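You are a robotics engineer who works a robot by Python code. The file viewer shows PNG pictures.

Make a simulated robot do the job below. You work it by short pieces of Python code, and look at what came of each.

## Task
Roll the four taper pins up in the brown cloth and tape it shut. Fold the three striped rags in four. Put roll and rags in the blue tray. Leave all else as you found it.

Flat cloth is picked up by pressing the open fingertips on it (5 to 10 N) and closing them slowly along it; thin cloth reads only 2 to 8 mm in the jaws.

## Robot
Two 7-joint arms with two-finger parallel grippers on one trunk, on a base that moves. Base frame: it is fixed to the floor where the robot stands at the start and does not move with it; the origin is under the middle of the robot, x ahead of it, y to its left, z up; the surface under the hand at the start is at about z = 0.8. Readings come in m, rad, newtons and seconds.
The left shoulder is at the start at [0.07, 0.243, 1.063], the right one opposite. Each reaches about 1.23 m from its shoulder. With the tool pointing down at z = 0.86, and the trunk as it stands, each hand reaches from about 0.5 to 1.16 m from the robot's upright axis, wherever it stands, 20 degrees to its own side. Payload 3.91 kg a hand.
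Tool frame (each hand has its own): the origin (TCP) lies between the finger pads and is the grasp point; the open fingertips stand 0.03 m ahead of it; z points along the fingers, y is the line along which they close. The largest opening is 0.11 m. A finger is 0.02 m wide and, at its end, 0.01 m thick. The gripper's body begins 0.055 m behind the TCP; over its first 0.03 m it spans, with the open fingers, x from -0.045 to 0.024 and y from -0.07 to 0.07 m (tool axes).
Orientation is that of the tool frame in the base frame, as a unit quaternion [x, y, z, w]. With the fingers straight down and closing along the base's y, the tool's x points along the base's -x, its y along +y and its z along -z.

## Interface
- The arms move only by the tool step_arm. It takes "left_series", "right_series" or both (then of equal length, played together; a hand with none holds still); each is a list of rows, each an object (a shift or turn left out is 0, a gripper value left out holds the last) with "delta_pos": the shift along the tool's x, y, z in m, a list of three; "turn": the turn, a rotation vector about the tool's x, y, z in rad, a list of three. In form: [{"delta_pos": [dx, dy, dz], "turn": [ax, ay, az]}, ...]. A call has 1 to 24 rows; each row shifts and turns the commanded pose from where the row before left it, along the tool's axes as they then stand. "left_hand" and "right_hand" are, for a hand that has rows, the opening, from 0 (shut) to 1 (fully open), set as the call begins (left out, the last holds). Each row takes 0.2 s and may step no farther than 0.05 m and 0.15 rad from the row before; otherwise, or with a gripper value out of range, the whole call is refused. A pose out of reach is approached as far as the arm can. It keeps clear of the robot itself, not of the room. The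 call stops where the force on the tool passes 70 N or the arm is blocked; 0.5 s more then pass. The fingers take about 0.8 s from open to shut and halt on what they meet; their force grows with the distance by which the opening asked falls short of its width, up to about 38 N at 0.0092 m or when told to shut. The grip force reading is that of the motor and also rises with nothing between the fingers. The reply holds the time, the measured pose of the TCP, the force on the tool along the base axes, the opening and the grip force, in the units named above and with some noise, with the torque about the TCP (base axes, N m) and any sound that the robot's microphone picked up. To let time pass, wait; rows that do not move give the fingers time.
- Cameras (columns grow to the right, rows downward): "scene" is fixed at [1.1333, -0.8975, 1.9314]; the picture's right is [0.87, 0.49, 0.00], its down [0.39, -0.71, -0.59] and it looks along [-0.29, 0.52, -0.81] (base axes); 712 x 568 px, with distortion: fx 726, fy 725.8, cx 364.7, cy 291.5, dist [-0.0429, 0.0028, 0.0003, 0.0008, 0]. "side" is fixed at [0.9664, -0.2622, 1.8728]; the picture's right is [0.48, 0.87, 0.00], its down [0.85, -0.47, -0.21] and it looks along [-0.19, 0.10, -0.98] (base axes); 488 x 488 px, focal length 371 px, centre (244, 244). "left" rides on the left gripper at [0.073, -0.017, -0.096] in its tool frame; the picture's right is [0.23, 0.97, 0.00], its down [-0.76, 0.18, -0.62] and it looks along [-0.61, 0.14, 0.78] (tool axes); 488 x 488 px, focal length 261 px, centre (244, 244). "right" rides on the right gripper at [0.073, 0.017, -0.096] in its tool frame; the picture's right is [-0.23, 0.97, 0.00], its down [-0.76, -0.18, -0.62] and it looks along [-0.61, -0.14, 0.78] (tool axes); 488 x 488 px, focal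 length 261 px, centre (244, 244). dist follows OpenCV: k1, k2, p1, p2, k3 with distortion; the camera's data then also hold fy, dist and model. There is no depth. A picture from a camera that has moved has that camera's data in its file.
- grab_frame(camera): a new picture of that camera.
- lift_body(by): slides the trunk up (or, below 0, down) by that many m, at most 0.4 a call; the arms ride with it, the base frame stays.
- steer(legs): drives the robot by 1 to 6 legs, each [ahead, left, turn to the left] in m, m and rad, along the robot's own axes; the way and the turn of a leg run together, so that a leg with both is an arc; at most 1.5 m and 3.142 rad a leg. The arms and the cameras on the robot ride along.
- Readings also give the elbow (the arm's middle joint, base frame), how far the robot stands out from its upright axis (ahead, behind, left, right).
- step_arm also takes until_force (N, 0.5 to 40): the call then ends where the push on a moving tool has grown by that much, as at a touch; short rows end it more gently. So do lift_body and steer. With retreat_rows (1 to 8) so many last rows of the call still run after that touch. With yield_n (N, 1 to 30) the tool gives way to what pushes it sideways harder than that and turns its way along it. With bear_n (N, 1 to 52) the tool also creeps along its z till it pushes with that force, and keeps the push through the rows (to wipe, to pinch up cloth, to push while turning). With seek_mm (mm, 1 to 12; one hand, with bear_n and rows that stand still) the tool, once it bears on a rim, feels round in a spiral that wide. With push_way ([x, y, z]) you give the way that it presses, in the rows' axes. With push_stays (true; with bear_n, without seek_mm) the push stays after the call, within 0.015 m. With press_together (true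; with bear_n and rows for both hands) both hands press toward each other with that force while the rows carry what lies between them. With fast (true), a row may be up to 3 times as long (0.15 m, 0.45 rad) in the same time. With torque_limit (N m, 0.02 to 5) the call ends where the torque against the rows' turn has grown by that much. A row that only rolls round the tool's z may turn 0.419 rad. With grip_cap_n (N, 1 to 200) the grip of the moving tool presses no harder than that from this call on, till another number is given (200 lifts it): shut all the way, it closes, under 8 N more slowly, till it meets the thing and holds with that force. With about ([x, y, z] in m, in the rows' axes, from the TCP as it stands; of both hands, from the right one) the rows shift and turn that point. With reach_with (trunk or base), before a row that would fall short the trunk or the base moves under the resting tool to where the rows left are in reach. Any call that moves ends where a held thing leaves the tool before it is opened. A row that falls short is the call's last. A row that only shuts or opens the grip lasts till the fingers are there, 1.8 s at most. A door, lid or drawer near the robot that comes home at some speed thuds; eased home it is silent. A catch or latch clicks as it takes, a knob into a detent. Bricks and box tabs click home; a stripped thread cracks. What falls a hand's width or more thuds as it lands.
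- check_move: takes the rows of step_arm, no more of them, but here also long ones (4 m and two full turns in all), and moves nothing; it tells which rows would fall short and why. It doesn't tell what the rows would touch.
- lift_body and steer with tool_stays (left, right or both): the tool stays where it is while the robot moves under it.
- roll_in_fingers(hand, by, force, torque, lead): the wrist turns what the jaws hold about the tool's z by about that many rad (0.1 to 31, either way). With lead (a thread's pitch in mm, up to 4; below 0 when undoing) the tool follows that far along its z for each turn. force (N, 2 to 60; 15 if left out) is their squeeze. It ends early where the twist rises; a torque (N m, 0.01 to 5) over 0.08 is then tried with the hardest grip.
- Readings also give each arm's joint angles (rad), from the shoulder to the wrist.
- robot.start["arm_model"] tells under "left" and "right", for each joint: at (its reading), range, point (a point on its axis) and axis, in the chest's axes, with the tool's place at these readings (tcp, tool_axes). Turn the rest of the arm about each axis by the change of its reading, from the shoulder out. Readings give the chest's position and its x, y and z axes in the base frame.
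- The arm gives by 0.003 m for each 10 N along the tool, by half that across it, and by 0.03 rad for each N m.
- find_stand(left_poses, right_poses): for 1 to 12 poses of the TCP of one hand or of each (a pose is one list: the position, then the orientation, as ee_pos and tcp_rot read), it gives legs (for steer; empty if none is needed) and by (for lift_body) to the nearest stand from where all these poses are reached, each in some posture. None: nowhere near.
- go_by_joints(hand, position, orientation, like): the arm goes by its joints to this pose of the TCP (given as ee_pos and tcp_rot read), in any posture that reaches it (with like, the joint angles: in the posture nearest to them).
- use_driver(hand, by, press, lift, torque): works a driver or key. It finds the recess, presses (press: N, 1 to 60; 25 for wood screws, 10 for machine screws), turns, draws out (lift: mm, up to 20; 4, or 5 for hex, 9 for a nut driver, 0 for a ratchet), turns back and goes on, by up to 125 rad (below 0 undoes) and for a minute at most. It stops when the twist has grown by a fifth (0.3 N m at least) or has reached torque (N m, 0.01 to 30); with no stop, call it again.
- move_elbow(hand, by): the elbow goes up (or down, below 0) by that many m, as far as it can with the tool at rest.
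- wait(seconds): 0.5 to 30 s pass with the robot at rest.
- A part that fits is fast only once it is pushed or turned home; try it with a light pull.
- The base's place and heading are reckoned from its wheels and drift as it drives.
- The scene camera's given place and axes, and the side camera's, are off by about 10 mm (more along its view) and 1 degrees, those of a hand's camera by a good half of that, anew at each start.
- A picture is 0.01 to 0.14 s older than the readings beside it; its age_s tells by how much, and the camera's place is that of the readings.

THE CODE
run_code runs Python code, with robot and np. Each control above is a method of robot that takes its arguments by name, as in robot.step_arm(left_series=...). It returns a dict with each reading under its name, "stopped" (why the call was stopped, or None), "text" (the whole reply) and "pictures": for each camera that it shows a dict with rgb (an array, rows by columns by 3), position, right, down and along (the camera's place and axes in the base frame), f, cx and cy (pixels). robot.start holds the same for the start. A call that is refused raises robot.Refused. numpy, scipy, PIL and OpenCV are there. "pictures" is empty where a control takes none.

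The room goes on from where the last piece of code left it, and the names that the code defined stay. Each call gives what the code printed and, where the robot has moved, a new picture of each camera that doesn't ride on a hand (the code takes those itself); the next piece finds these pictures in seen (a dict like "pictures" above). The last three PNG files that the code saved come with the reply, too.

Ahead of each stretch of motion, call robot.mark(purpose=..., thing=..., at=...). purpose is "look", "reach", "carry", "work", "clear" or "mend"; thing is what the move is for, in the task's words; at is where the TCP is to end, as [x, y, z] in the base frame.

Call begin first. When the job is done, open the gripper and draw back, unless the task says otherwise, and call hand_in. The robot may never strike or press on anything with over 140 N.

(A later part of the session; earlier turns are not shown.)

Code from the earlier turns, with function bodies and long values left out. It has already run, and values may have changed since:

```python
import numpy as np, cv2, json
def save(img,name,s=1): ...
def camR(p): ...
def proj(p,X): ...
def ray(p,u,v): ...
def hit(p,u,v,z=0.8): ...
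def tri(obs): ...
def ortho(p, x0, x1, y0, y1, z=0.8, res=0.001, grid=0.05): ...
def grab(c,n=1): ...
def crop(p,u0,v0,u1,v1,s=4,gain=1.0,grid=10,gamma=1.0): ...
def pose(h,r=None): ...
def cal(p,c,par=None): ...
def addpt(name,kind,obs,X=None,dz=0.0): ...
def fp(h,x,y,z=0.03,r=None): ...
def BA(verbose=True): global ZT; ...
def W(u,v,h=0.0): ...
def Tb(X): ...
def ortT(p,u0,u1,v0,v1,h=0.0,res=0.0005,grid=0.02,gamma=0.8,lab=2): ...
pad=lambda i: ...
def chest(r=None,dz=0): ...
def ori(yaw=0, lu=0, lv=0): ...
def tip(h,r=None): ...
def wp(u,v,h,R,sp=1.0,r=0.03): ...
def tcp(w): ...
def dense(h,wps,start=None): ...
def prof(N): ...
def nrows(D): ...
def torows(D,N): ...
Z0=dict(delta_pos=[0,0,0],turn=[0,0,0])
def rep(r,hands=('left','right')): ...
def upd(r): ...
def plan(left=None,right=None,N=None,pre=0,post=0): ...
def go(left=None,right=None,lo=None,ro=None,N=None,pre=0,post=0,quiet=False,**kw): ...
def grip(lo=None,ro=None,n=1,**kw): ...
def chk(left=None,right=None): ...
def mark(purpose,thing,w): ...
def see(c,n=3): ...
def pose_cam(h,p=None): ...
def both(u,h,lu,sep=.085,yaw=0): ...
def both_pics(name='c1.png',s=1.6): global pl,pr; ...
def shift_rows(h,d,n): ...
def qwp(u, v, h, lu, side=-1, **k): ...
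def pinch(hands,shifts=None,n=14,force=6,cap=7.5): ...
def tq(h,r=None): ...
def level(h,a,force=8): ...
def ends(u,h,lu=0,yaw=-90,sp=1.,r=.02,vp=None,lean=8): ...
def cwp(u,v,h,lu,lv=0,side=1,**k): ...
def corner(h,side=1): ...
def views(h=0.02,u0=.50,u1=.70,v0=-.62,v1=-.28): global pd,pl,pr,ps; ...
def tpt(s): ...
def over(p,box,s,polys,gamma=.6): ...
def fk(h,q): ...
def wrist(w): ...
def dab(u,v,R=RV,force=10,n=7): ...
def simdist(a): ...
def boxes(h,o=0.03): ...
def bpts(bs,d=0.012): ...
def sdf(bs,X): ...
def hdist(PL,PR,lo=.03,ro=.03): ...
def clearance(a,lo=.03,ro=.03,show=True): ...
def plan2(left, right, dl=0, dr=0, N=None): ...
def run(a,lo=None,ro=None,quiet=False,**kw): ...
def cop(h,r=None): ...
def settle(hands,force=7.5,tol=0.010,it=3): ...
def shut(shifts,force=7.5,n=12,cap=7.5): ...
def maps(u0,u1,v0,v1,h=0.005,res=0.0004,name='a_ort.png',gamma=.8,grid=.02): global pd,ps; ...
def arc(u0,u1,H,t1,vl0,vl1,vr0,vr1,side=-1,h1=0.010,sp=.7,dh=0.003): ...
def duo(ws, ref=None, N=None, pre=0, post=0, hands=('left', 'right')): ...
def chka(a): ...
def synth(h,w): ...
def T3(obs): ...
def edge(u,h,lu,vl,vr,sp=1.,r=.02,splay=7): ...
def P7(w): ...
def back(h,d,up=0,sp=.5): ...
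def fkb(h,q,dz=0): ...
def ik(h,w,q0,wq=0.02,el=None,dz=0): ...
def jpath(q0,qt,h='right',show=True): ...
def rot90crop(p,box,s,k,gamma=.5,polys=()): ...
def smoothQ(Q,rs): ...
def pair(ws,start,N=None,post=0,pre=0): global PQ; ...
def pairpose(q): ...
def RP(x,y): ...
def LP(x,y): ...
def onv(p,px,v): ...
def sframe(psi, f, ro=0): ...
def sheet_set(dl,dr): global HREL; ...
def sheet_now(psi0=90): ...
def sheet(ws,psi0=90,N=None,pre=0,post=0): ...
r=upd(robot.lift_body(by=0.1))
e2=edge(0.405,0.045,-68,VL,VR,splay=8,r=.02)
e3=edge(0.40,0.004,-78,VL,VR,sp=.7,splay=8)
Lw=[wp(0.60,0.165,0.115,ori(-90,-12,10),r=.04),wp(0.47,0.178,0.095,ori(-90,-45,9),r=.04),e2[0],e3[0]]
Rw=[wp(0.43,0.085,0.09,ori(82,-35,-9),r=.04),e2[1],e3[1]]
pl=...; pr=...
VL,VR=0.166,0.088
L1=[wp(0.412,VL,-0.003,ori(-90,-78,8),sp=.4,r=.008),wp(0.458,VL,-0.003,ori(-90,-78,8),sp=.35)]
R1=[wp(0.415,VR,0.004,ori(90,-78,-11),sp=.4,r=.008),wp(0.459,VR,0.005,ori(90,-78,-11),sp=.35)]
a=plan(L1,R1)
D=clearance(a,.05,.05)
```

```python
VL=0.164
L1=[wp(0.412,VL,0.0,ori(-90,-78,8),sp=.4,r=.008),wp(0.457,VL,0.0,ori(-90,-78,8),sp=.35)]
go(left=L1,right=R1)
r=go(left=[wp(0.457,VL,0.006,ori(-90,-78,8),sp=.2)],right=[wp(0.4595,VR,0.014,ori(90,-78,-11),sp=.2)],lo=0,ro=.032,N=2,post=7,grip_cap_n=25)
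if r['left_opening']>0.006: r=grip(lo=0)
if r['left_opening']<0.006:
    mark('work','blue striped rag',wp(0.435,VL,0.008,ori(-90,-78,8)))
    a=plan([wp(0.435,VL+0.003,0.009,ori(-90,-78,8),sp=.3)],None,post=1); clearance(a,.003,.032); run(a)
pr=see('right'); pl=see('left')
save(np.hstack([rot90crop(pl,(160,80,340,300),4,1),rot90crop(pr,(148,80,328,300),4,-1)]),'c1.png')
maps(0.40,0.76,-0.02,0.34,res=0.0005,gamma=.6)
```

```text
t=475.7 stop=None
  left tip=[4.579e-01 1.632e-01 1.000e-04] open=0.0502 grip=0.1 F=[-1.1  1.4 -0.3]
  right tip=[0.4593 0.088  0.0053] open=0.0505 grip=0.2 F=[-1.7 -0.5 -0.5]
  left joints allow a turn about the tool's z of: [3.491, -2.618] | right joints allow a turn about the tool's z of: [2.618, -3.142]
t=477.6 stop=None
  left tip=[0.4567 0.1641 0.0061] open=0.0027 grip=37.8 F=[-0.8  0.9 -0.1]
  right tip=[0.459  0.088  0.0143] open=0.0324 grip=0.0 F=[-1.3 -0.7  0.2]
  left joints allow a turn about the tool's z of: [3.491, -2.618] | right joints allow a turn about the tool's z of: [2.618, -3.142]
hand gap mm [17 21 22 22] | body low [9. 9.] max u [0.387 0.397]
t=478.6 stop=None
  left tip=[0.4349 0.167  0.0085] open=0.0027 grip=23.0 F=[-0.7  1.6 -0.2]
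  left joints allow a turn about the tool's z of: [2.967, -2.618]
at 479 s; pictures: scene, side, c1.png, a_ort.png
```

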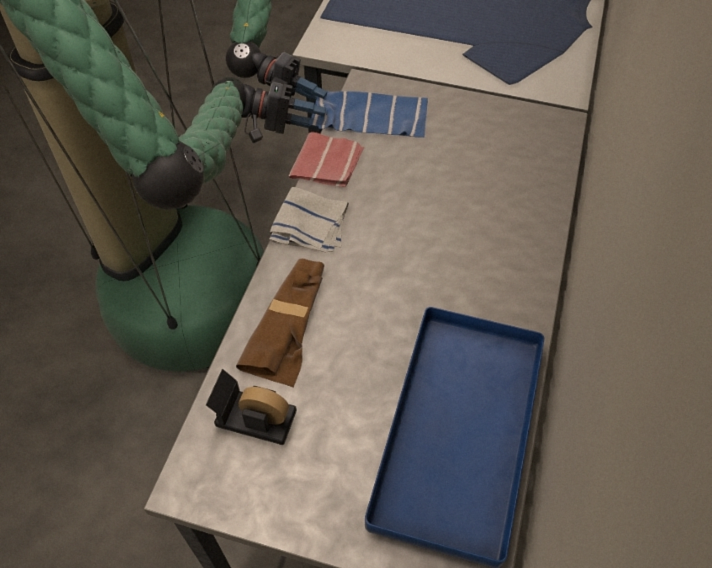

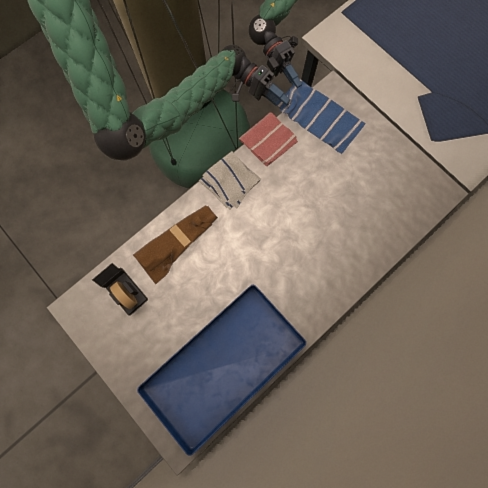

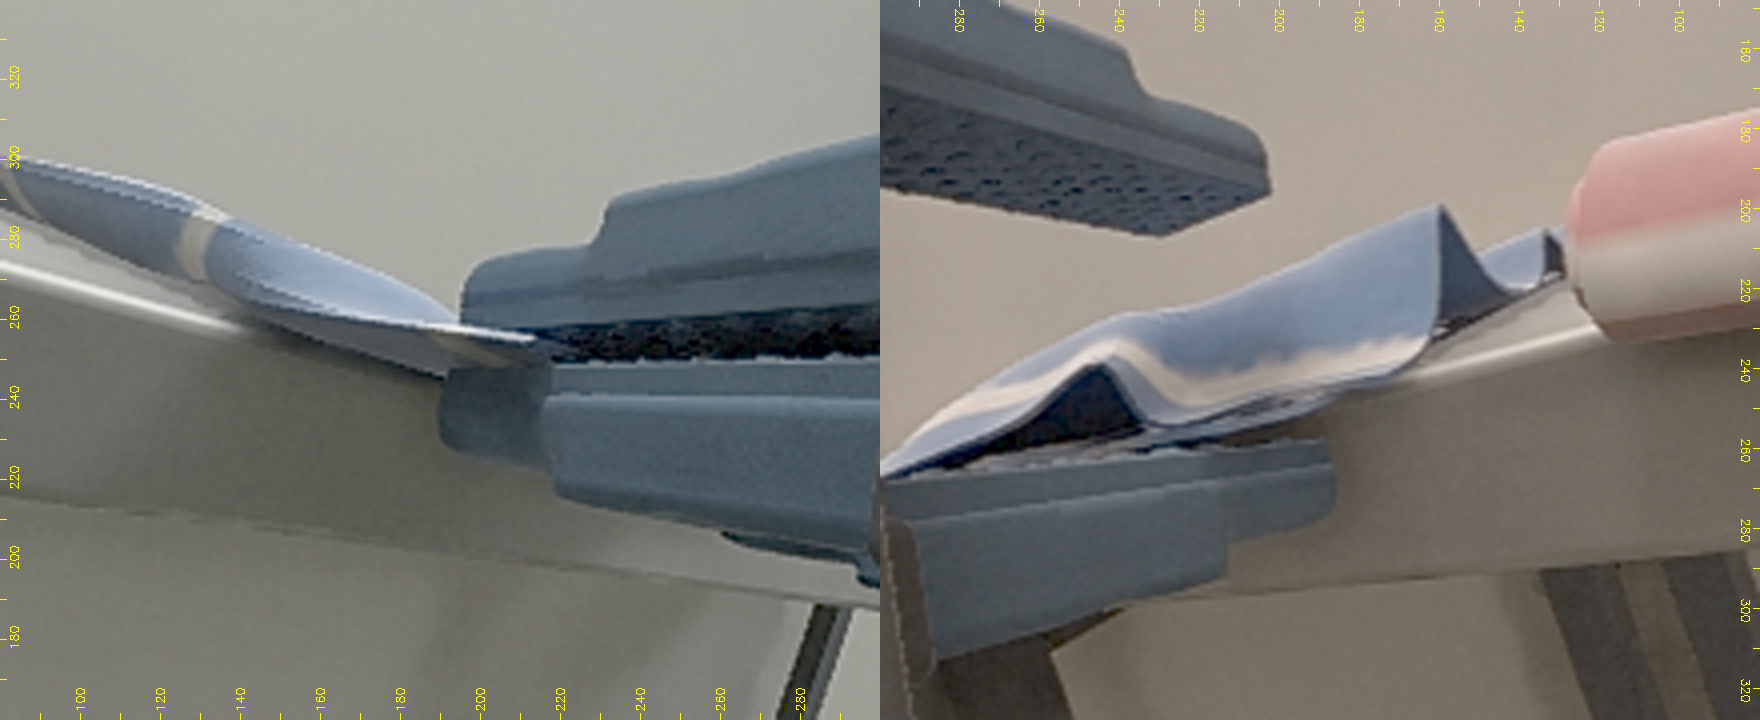

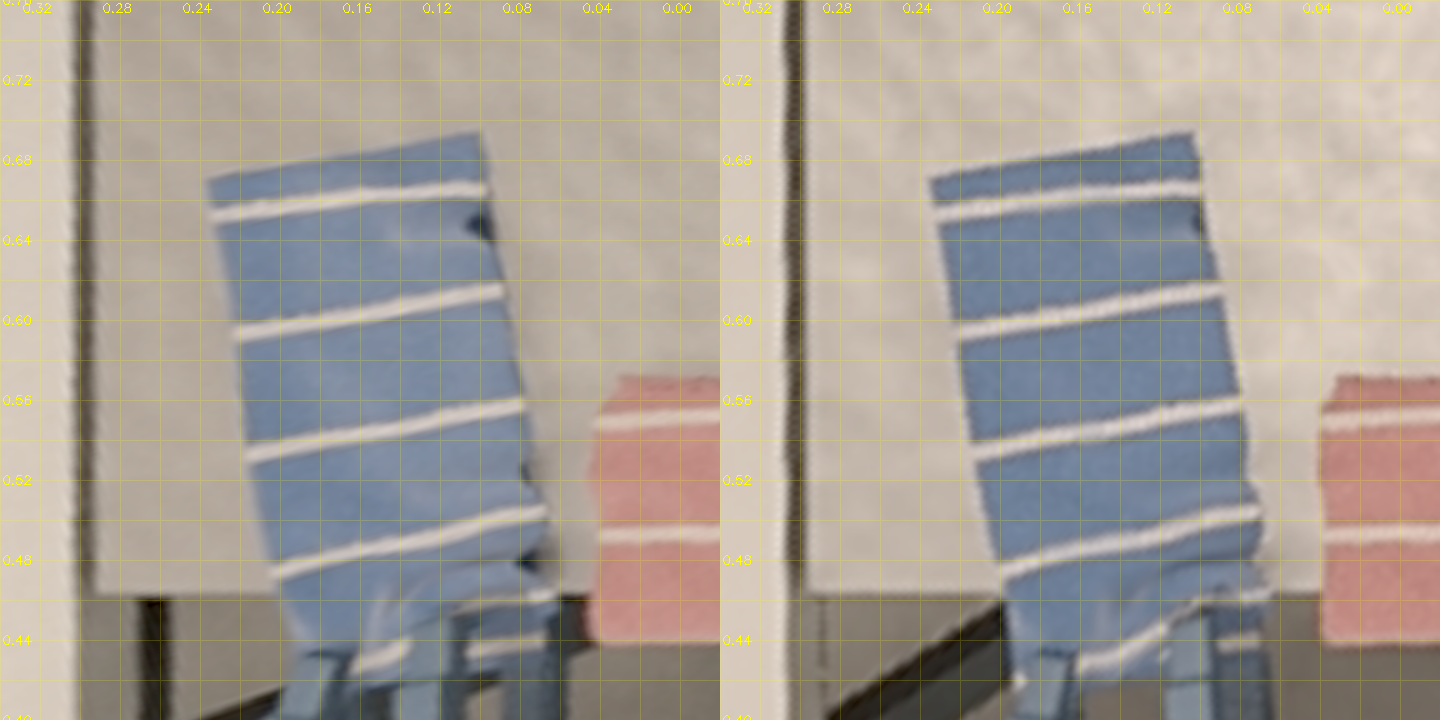

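```python
a=plan(None,[wp(0.4605,0.096,0.012,ori(90,-78,-13),sp=.2)],N=2,post=5); D=clearance(a,.003,.032)
if D.min()>0.008:
    r=run(a,ro=0,grip_cap_n=25)
    if r['right_opening']>0.006: r=grip(ro=0)
pr=see('right'); pl=see('left')
save(np.hstack([rot90crop(pl,(160,80,340,300),4,1),rot90crop(pr,(148,80,328,300),4,-1)]),'c1.png')
```

```text
hand gap mm [19 17 17 17 17 17 17] | body low [9. 9.] max u [0.37  0.399]
t=480.7 stop=None
  right tip=[0.4605 0.0952 0.0122] open=0.0027 grip=23.4 F=[-1.7 -0.4 -0.4]
  right joints allow a turn about the tool's z of: [2.967, -3.665]
at 481 s; pictures: scene, side, c1.png
```

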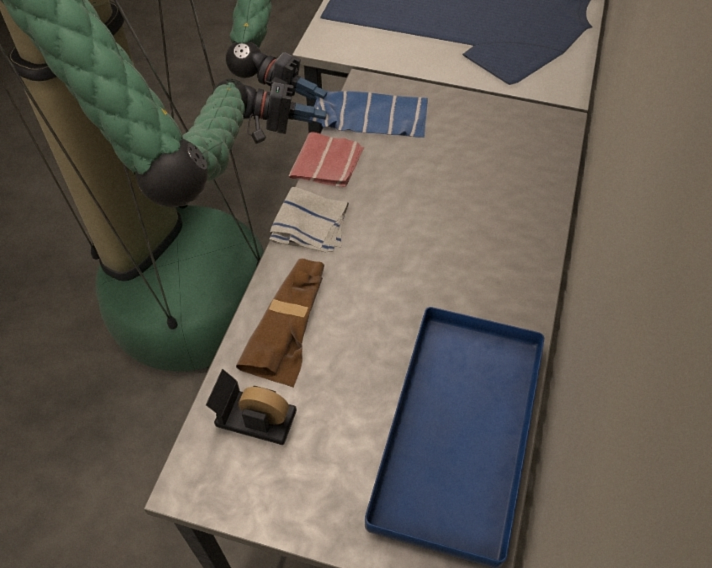

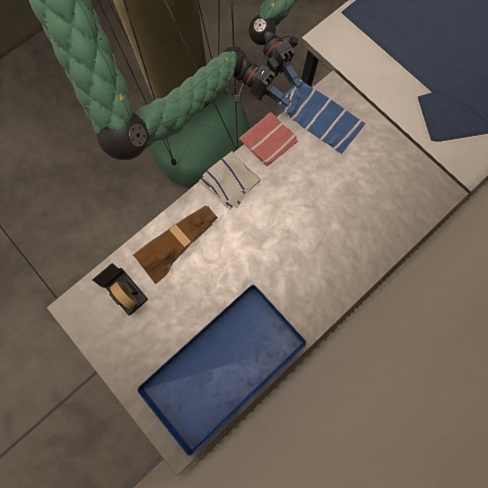

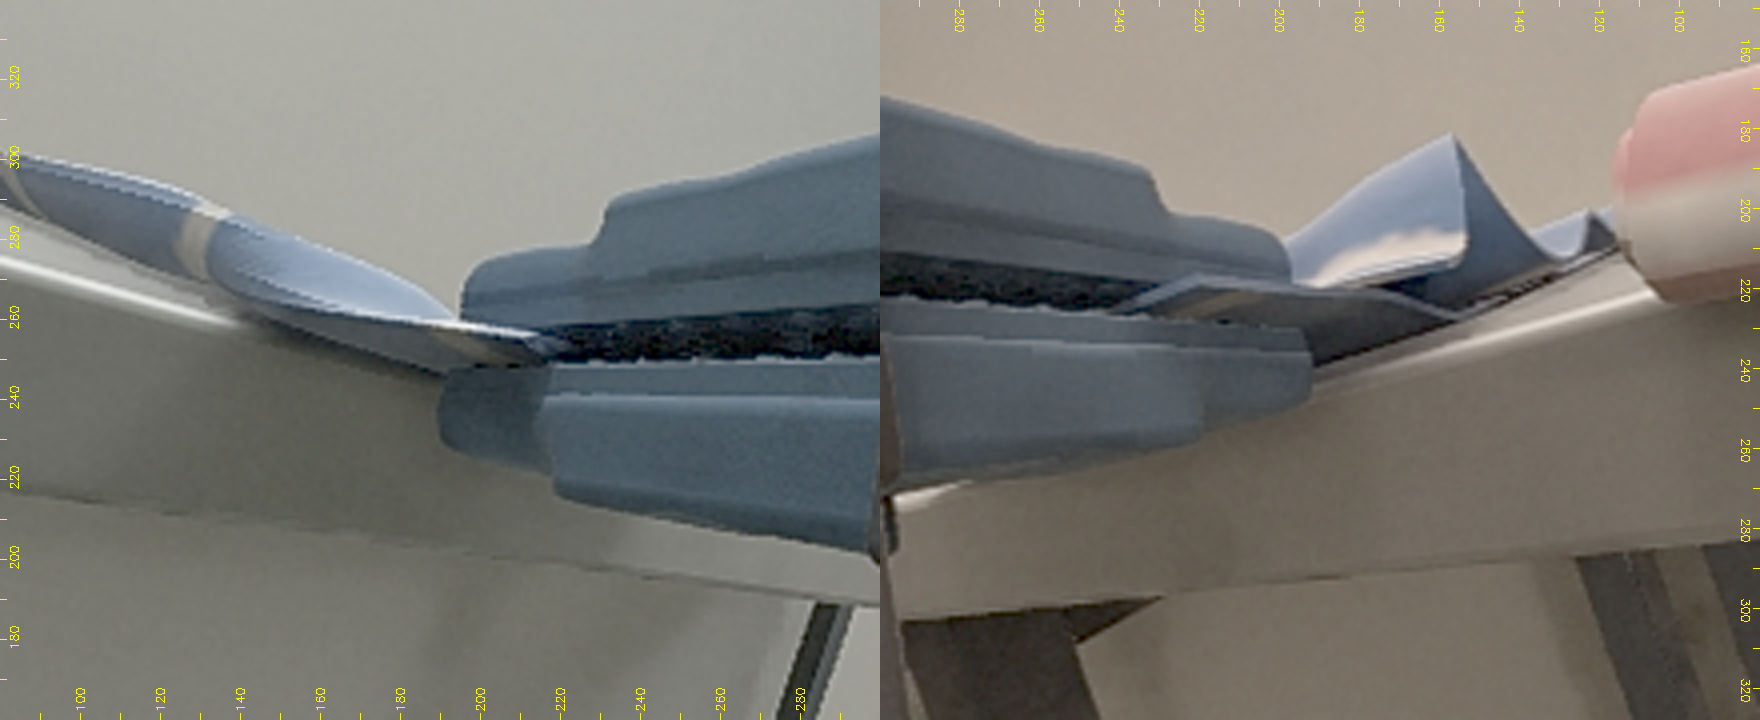

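```python
sheet_set(0.028,0.038); print(sheet_now())
a=sheet([dict(u=0.428,v=0.138,h=0.085,f=44,psi=96,ro=0,sp=.7),dict(u=0.441,v=0.148,h=0.14,f=14,psi=92,sp=.6),dict(u=0.447,v=0.15,h=0.187,f=1,psi=91,sp=.5)],post=1)
D=clearance(a,.003,.003)
if D.min()>0.008 and chka(a):
    mark('work','blue striped rag',W(0.56,0.186,0.04))
    run(a)
    both_pics()
    maps(0.40,0.76,-0.02,0.34,res=0.0005,gamma=.6)
```

```text
{'u': np.float64(0.41609428336814624), 'v': np.float64(0.1287179882026408), 'h': np.float64(0.017013167150183528), 'psi': np.float64(100.96917884369824), 'f': np.float64(77.44436169416565), 'ro': np.float64(-3.758624530317965), 'ds': 0}
hand gap mm [18 18 18 18 18 18 18 18 18 18 18 18] | body low [0.184 0.173] max u [0.518 0.519]
12 rows: every row is in reach
t=483.3 stop=None
  left tip=[0.4461 0.1834 0.1607] open=0.0027 grip=23.3 F=[-0.8  0.9 -0.7]
  right tip=[0.4493 0.1098 0.1499] open=0.0027 grip=23.5 F=[-1.2 -0.6 -0.6]
  left joints allow a turn about the tool's z of: [2.618, -2.443] | right joints allow a turn about the tool's z of: [3.491, -3.665]
at 483 s; pictures: scene, side, c1.png, a_ort.png
```

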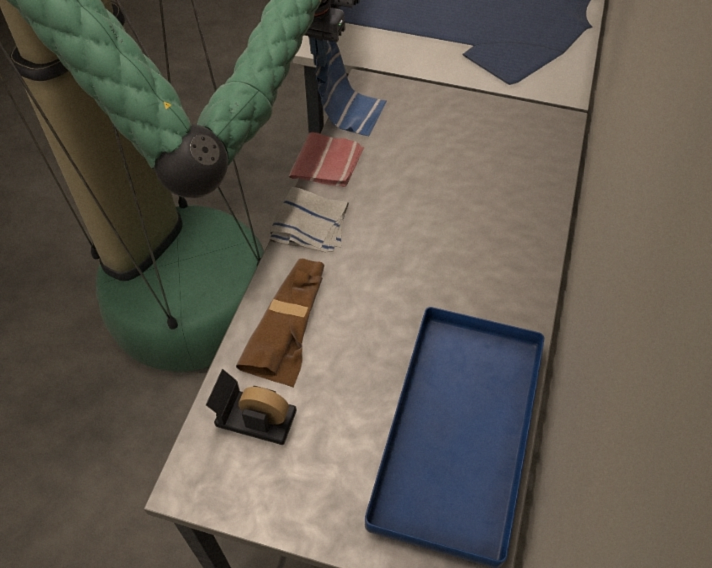

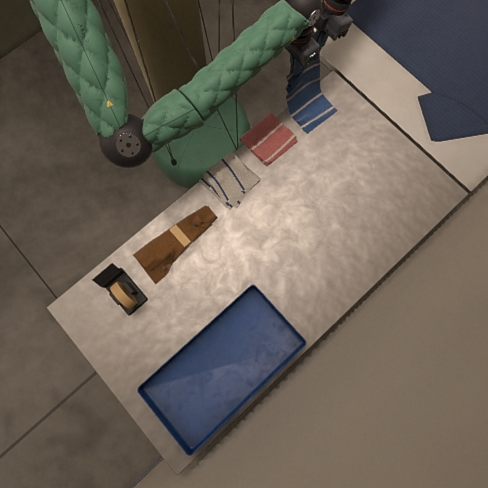

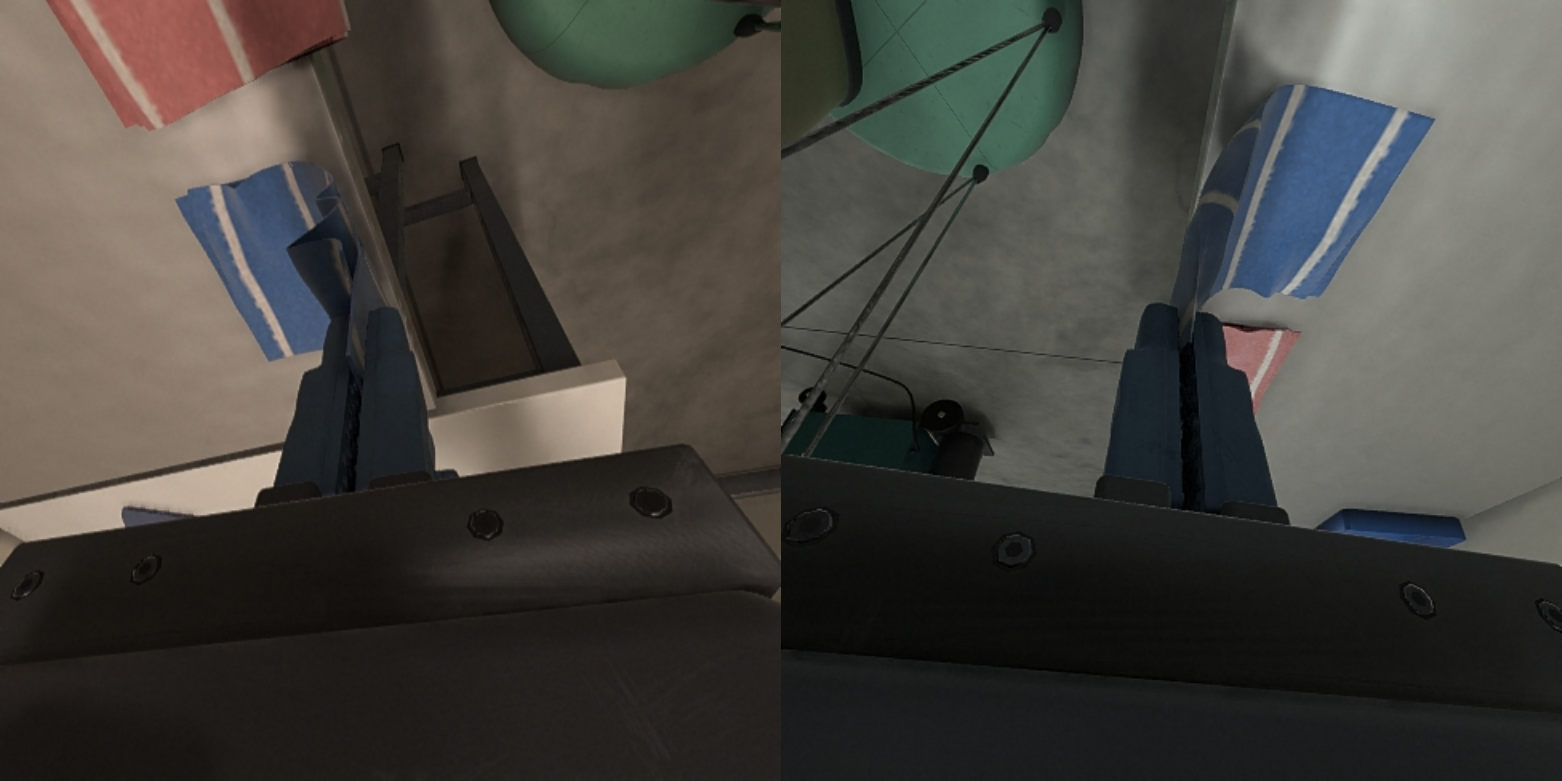

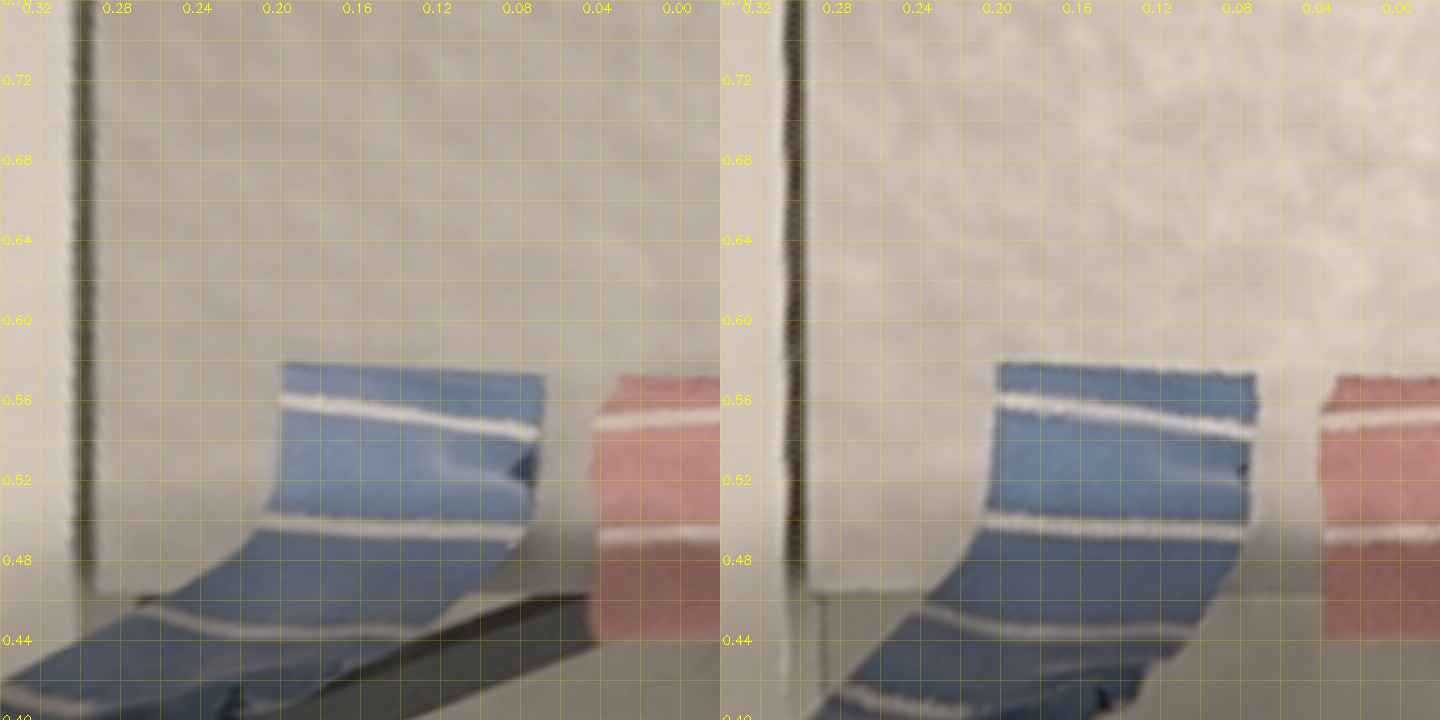

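```python
a=sheet([dict(u=0.449,v=0.145,h=0.137,f=-5,psi=89,sp=.6),dict(u=0.515,v=0.138,h=0.094,f=-33,psi=87,sp=.6),dict(u=0.546,v=0.136,h=0.064,f=-42,sp=.45,r=.015),dict(u=0.56,v=0.135,h=0.046,f=-48,sp=.35)],post=1)
D=clearance(a,.012,.012)
if D.min()>0.008 and chka(a):
    run(a)
    both_pics()
    maps(0.40,0.68,0.0,0.28,res=0.0004,gamma=.6)
```

```text
hand gap mm [16 16 16 16 16 16 16 16 16 16 16] | body low [0.024 0.025] max u [0.776 0.766]
11 rows: every row is in reach
t=486.4 stop=None
  left tip=[0.5412 0.1695 0.028 ] open=0.0027 grip=23.2 F=[-0.   1.1 -0.4]
  right tip=[0.5304 0.0967 0.0197] open=0.0024 grip=22.8 F=[-1.5 -0.2  2.5]
  left joints allow a turn about the tool's z of: [2.094, -2.443] | right joints allow a turn about the tool's z of: [3.491, -2.443]
at 486 s; pictures: scene, side, c1.png, a_ort.png
```

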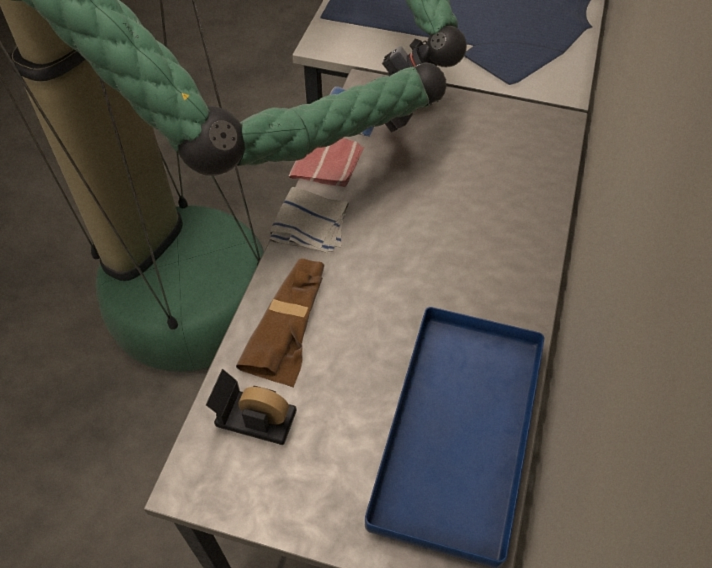

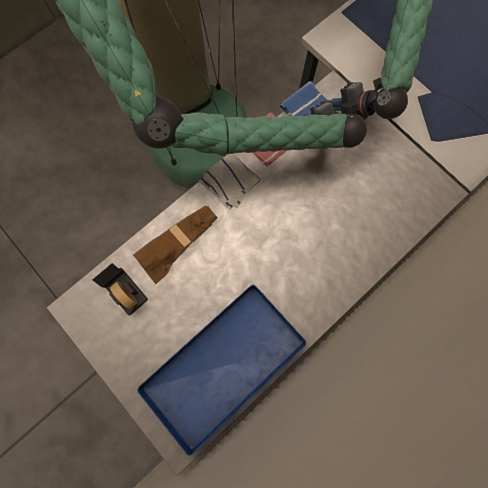

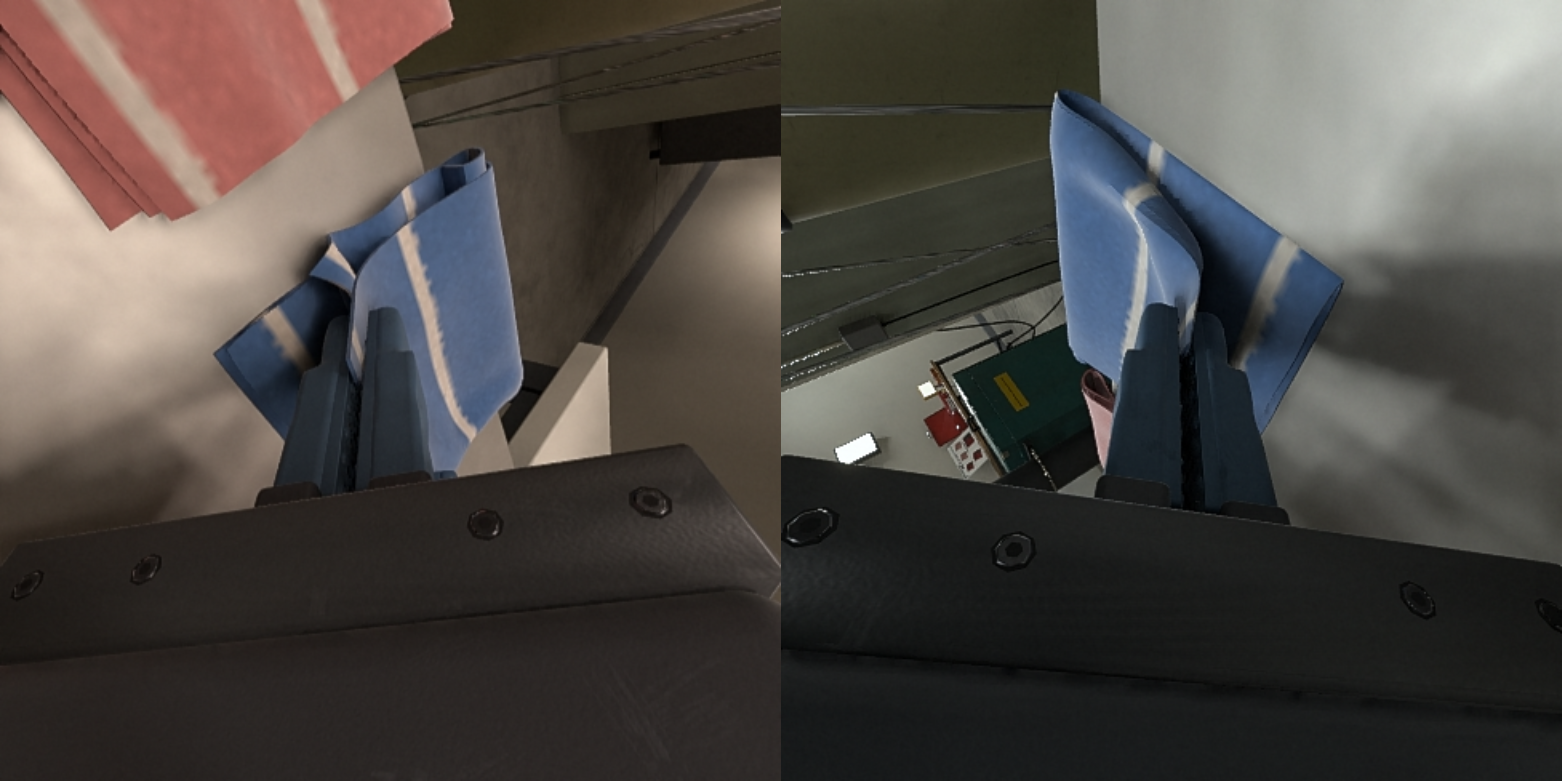

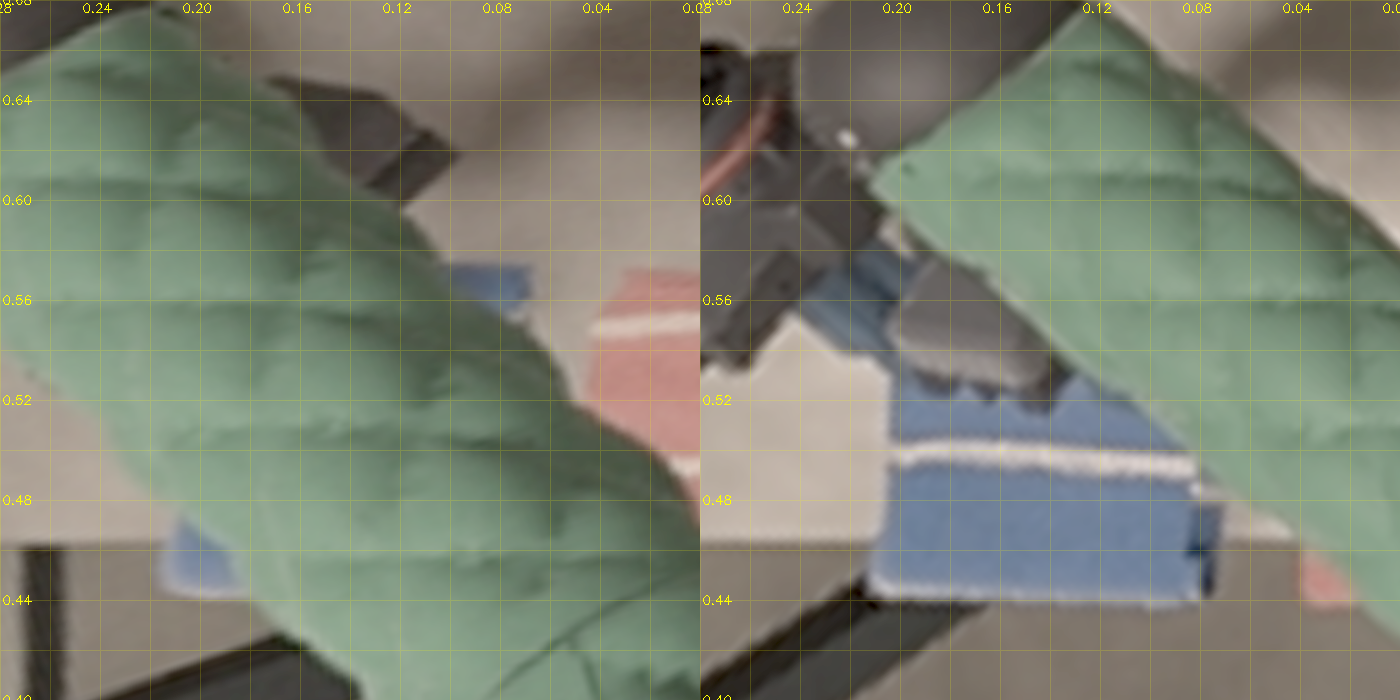

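```python
a=duo([dict(h=tip('left')[2]/2+tip('right')[2]/2+0.005,sp=.3)])
mark('clear','blue striped rag',back('right',0.045))
run(a,quiet=True)
Lw=[back('left',0.04,sp=.5),wp(0.62,0.22,0.12,ori(-90,25,10),r=.04),wp(0.66,0.27,0.17,ori(-90,0,0))]
Rw=[back('right',0.048,sp=.5),wp(0.545,0.10,0.115,ori(90,15,-10),r=.03),wp(0.45,0.125,0.095,ori(90,-40,-4),r=.04),wp(0.405,0.14,0.04,ori(90,-70,0),r=.02),wp(0.40,0.142,0.01,ori(90,-78,0),sp=.7)]
Dl,Dr=dense('left',Lw),dense('right',Rw); nl,nr=nrows(Dl)+2,nrows(Dr); print(nl,nr)
a={'left_series':[Z0]*3+torows(Dl,nl)+[Z0]*(nr-nl+1),'right_series':[Z0]*3+torows(Dr,nr)+[Z0]}
D=clearance(a,.012,.012)
if D.min()>0.008 and chka(a):
    mark('reach','blue striped rag',wp(0.46,0.142,0.006,ori(90,-78,0)))
    run(a,lo=.012,ro=.012)
    pr=see('right')
    save(rot90crop(pr,(48,20,428,330),3,-1),'c1.png')
    maps(0.40,0.64,-0.32,0.26,res=0.0006,gamma=.6)
```

```text
12 19
hand gap mm [ 16  16  16  19  25  32  41  50  58  66  68  72  86 107 127 148 173 202
 231 261 291 299 299] | body low [0.028 0.029] max u [0.806 0.79 ]
23 rows: every row is in reach
t=493.3 stop=None
  left tip=[0.6587 0.2696 0.1713] open=0.0119 grip=0.0 F=[-0.6  0.4 -0.3]
  right tip=[0.3991 0.1425 0.0113] open=0.0124 grip=0.0 F=[-1.5 -0.6 -0.6]
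  left joints allow a turn about the tool's z of: [2.443, -4.014] | right joints allow a turn about the tool's z of: [2.967, -3.665]
at 493 s; pictures: scene, side, c1.png, a_ort.png
```

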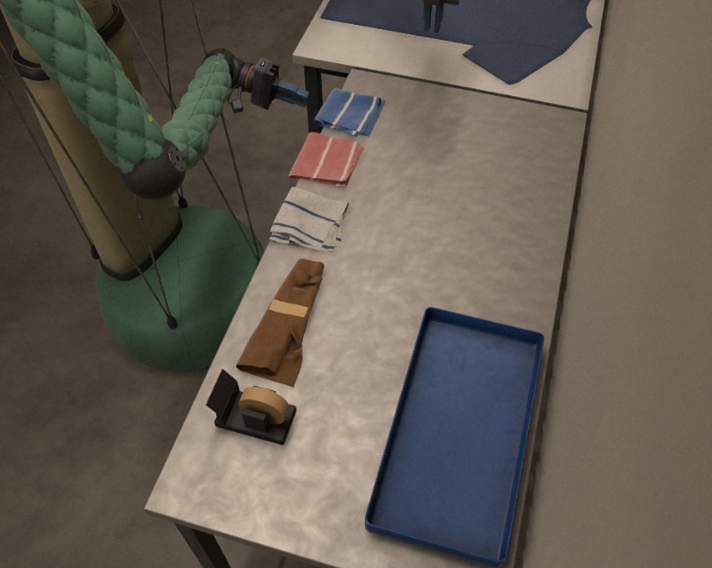

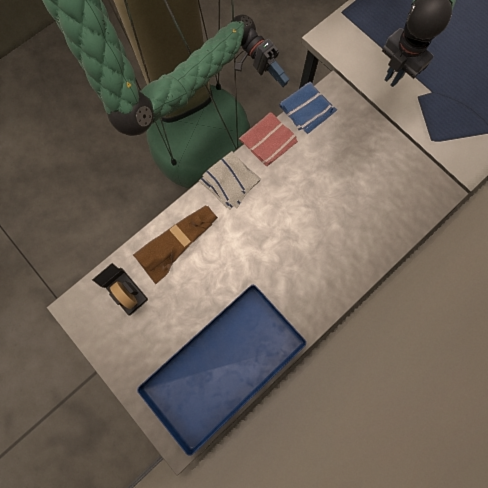

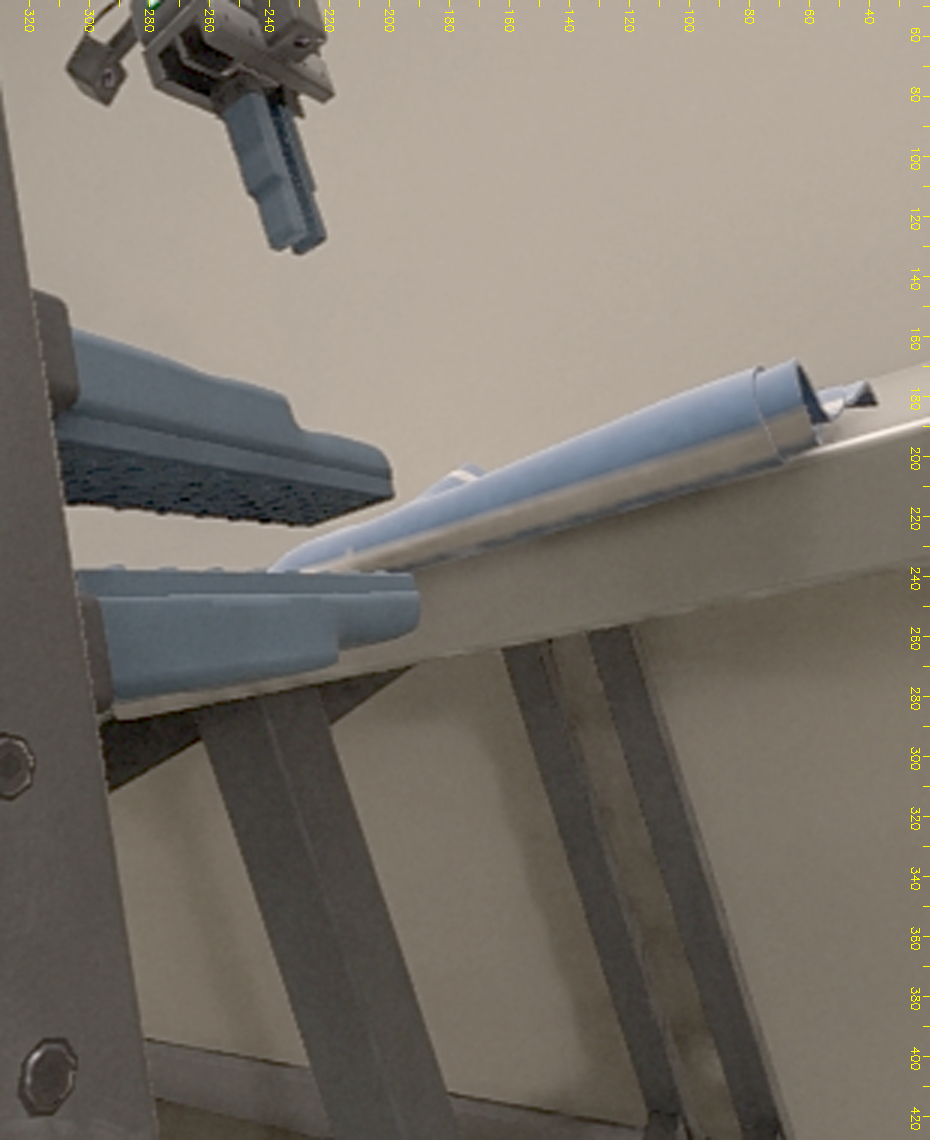

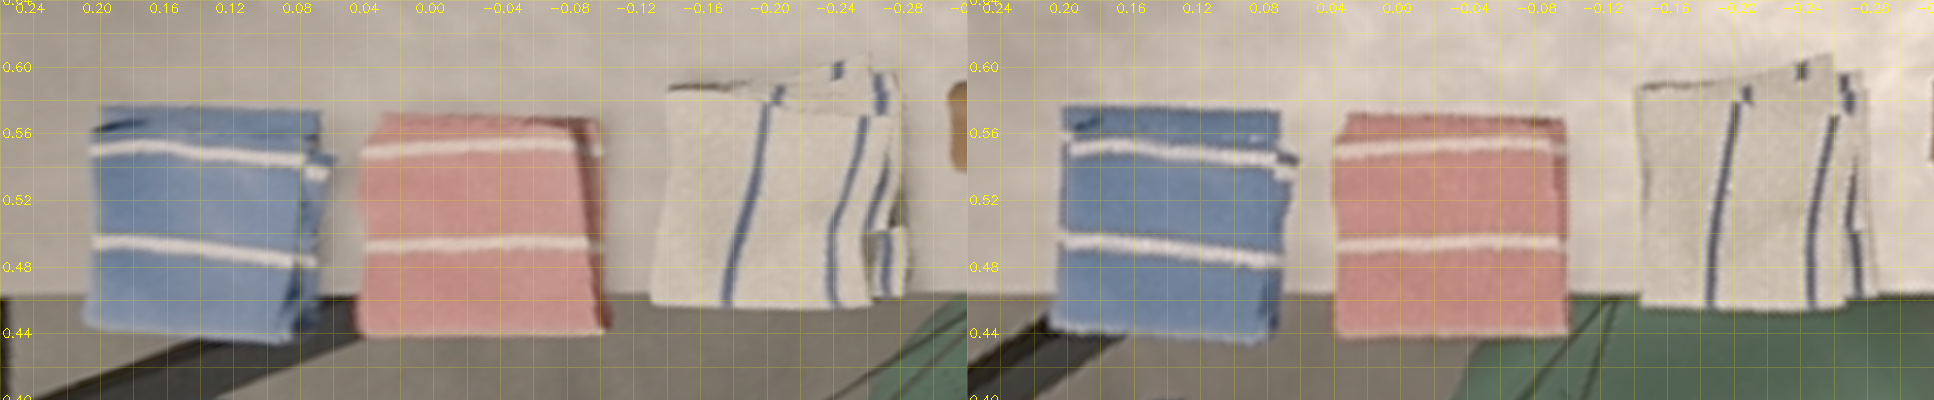

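```python
ps=see('scene',8); pd=see('side',8); PS1,PD1=ps,pd
save(np.hstack([ortT(ps,0.78,1.07,-0.83,-0.34,h=0.045,res=0.0006,grid=.02,gamma=.5),ortT(pd,0.78,1.07,-0.83,-0.34,h=0.045,res=0.0006,grid=.02,gamma=.5)]),'a_ort.png')
save(np.hstack([ortT(ps,0.78,1.07,-0.83,-0.34,h=0.006,res=0.0006,grid=.02,gamma=.5),ortT(pd,0.78,1.07,-0.83,-0.34,h=0.006,res=0.0006,grid=.02,gamma=.5)]),'b.png')
```

```text
at 493 s; pictures: a_ort.png, b.png
```

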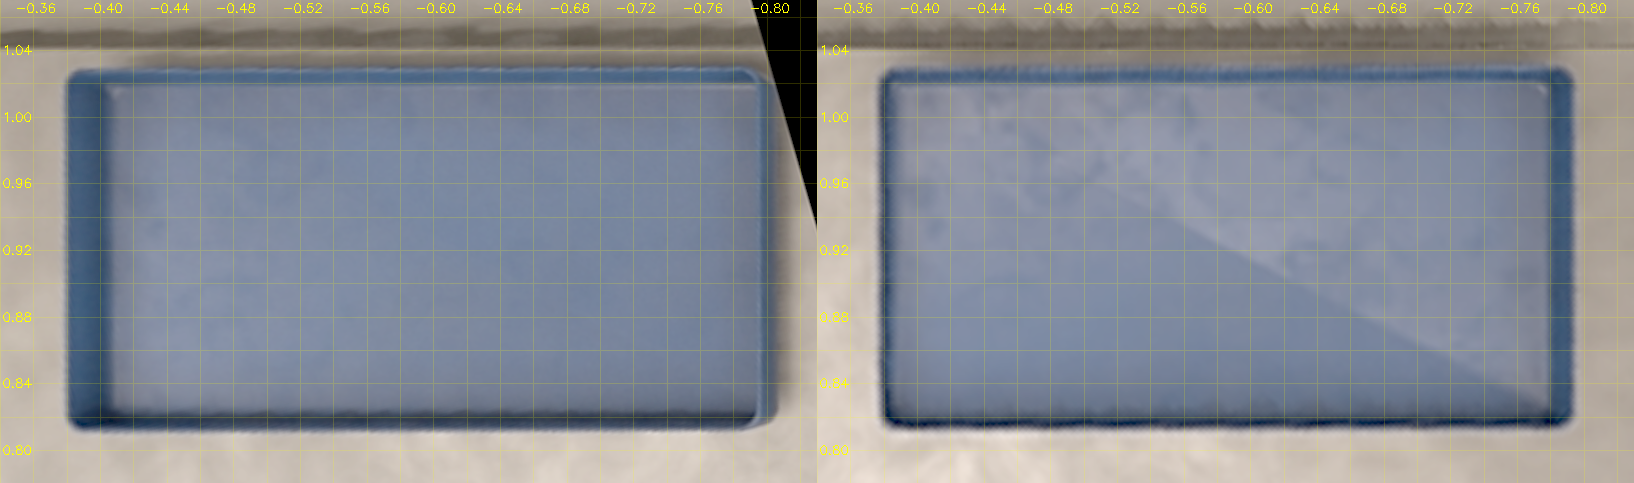

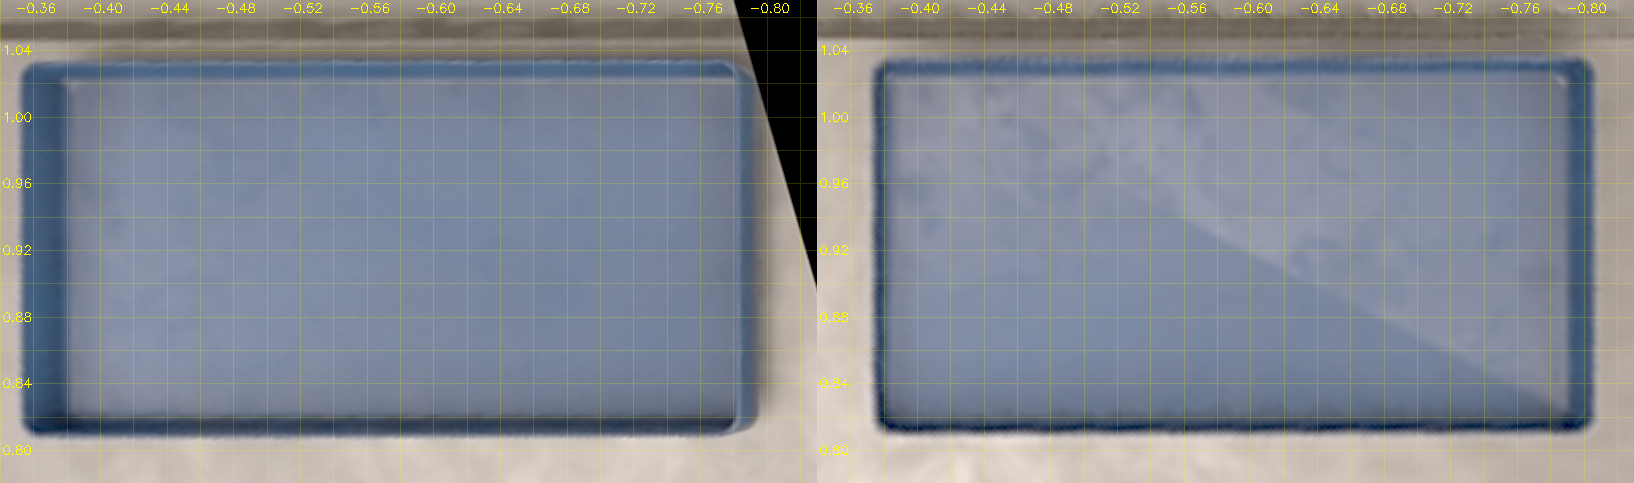

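```python
go(right=[wp(0.415,0.14,0.006,ori(90,-78,0),sp=.4,r=.006),wp(0.460,0.14,0.006,ori(90,-78,0),sp=.35)],ro=.04)
r=go(right=[wp(0.4605,0.14,0.008,ori(90,-78,0),sp=.2)],ro=0,N=2,post=6,grip_cap_n=25)
if r['right_finger_force']<10: r=grip(ro=0)
pr=see('right'); save(rot90crop(pr,(128,60,328,300),4,-1),'c1.png')
```

```text
t=494.6 stop=None
  right tip=[0.4609 0.1395 0.0057] open=0.0394 grip=0.1 F=[-1.4 -0.5 -0.8]
  right joints allow a turn about the tool's z of: [2.967, -3.84]
t=496.7 stop=None
  right tip=[0.4601 0.1406 0.008 ] open=0.0103 grip=21.7 F=[-1.5 -0.9  0.1]
  right joints allow a turn about the tool's z of: [2.967, -3.665]
at 497 s; pictures: scene, side, c1.png
```

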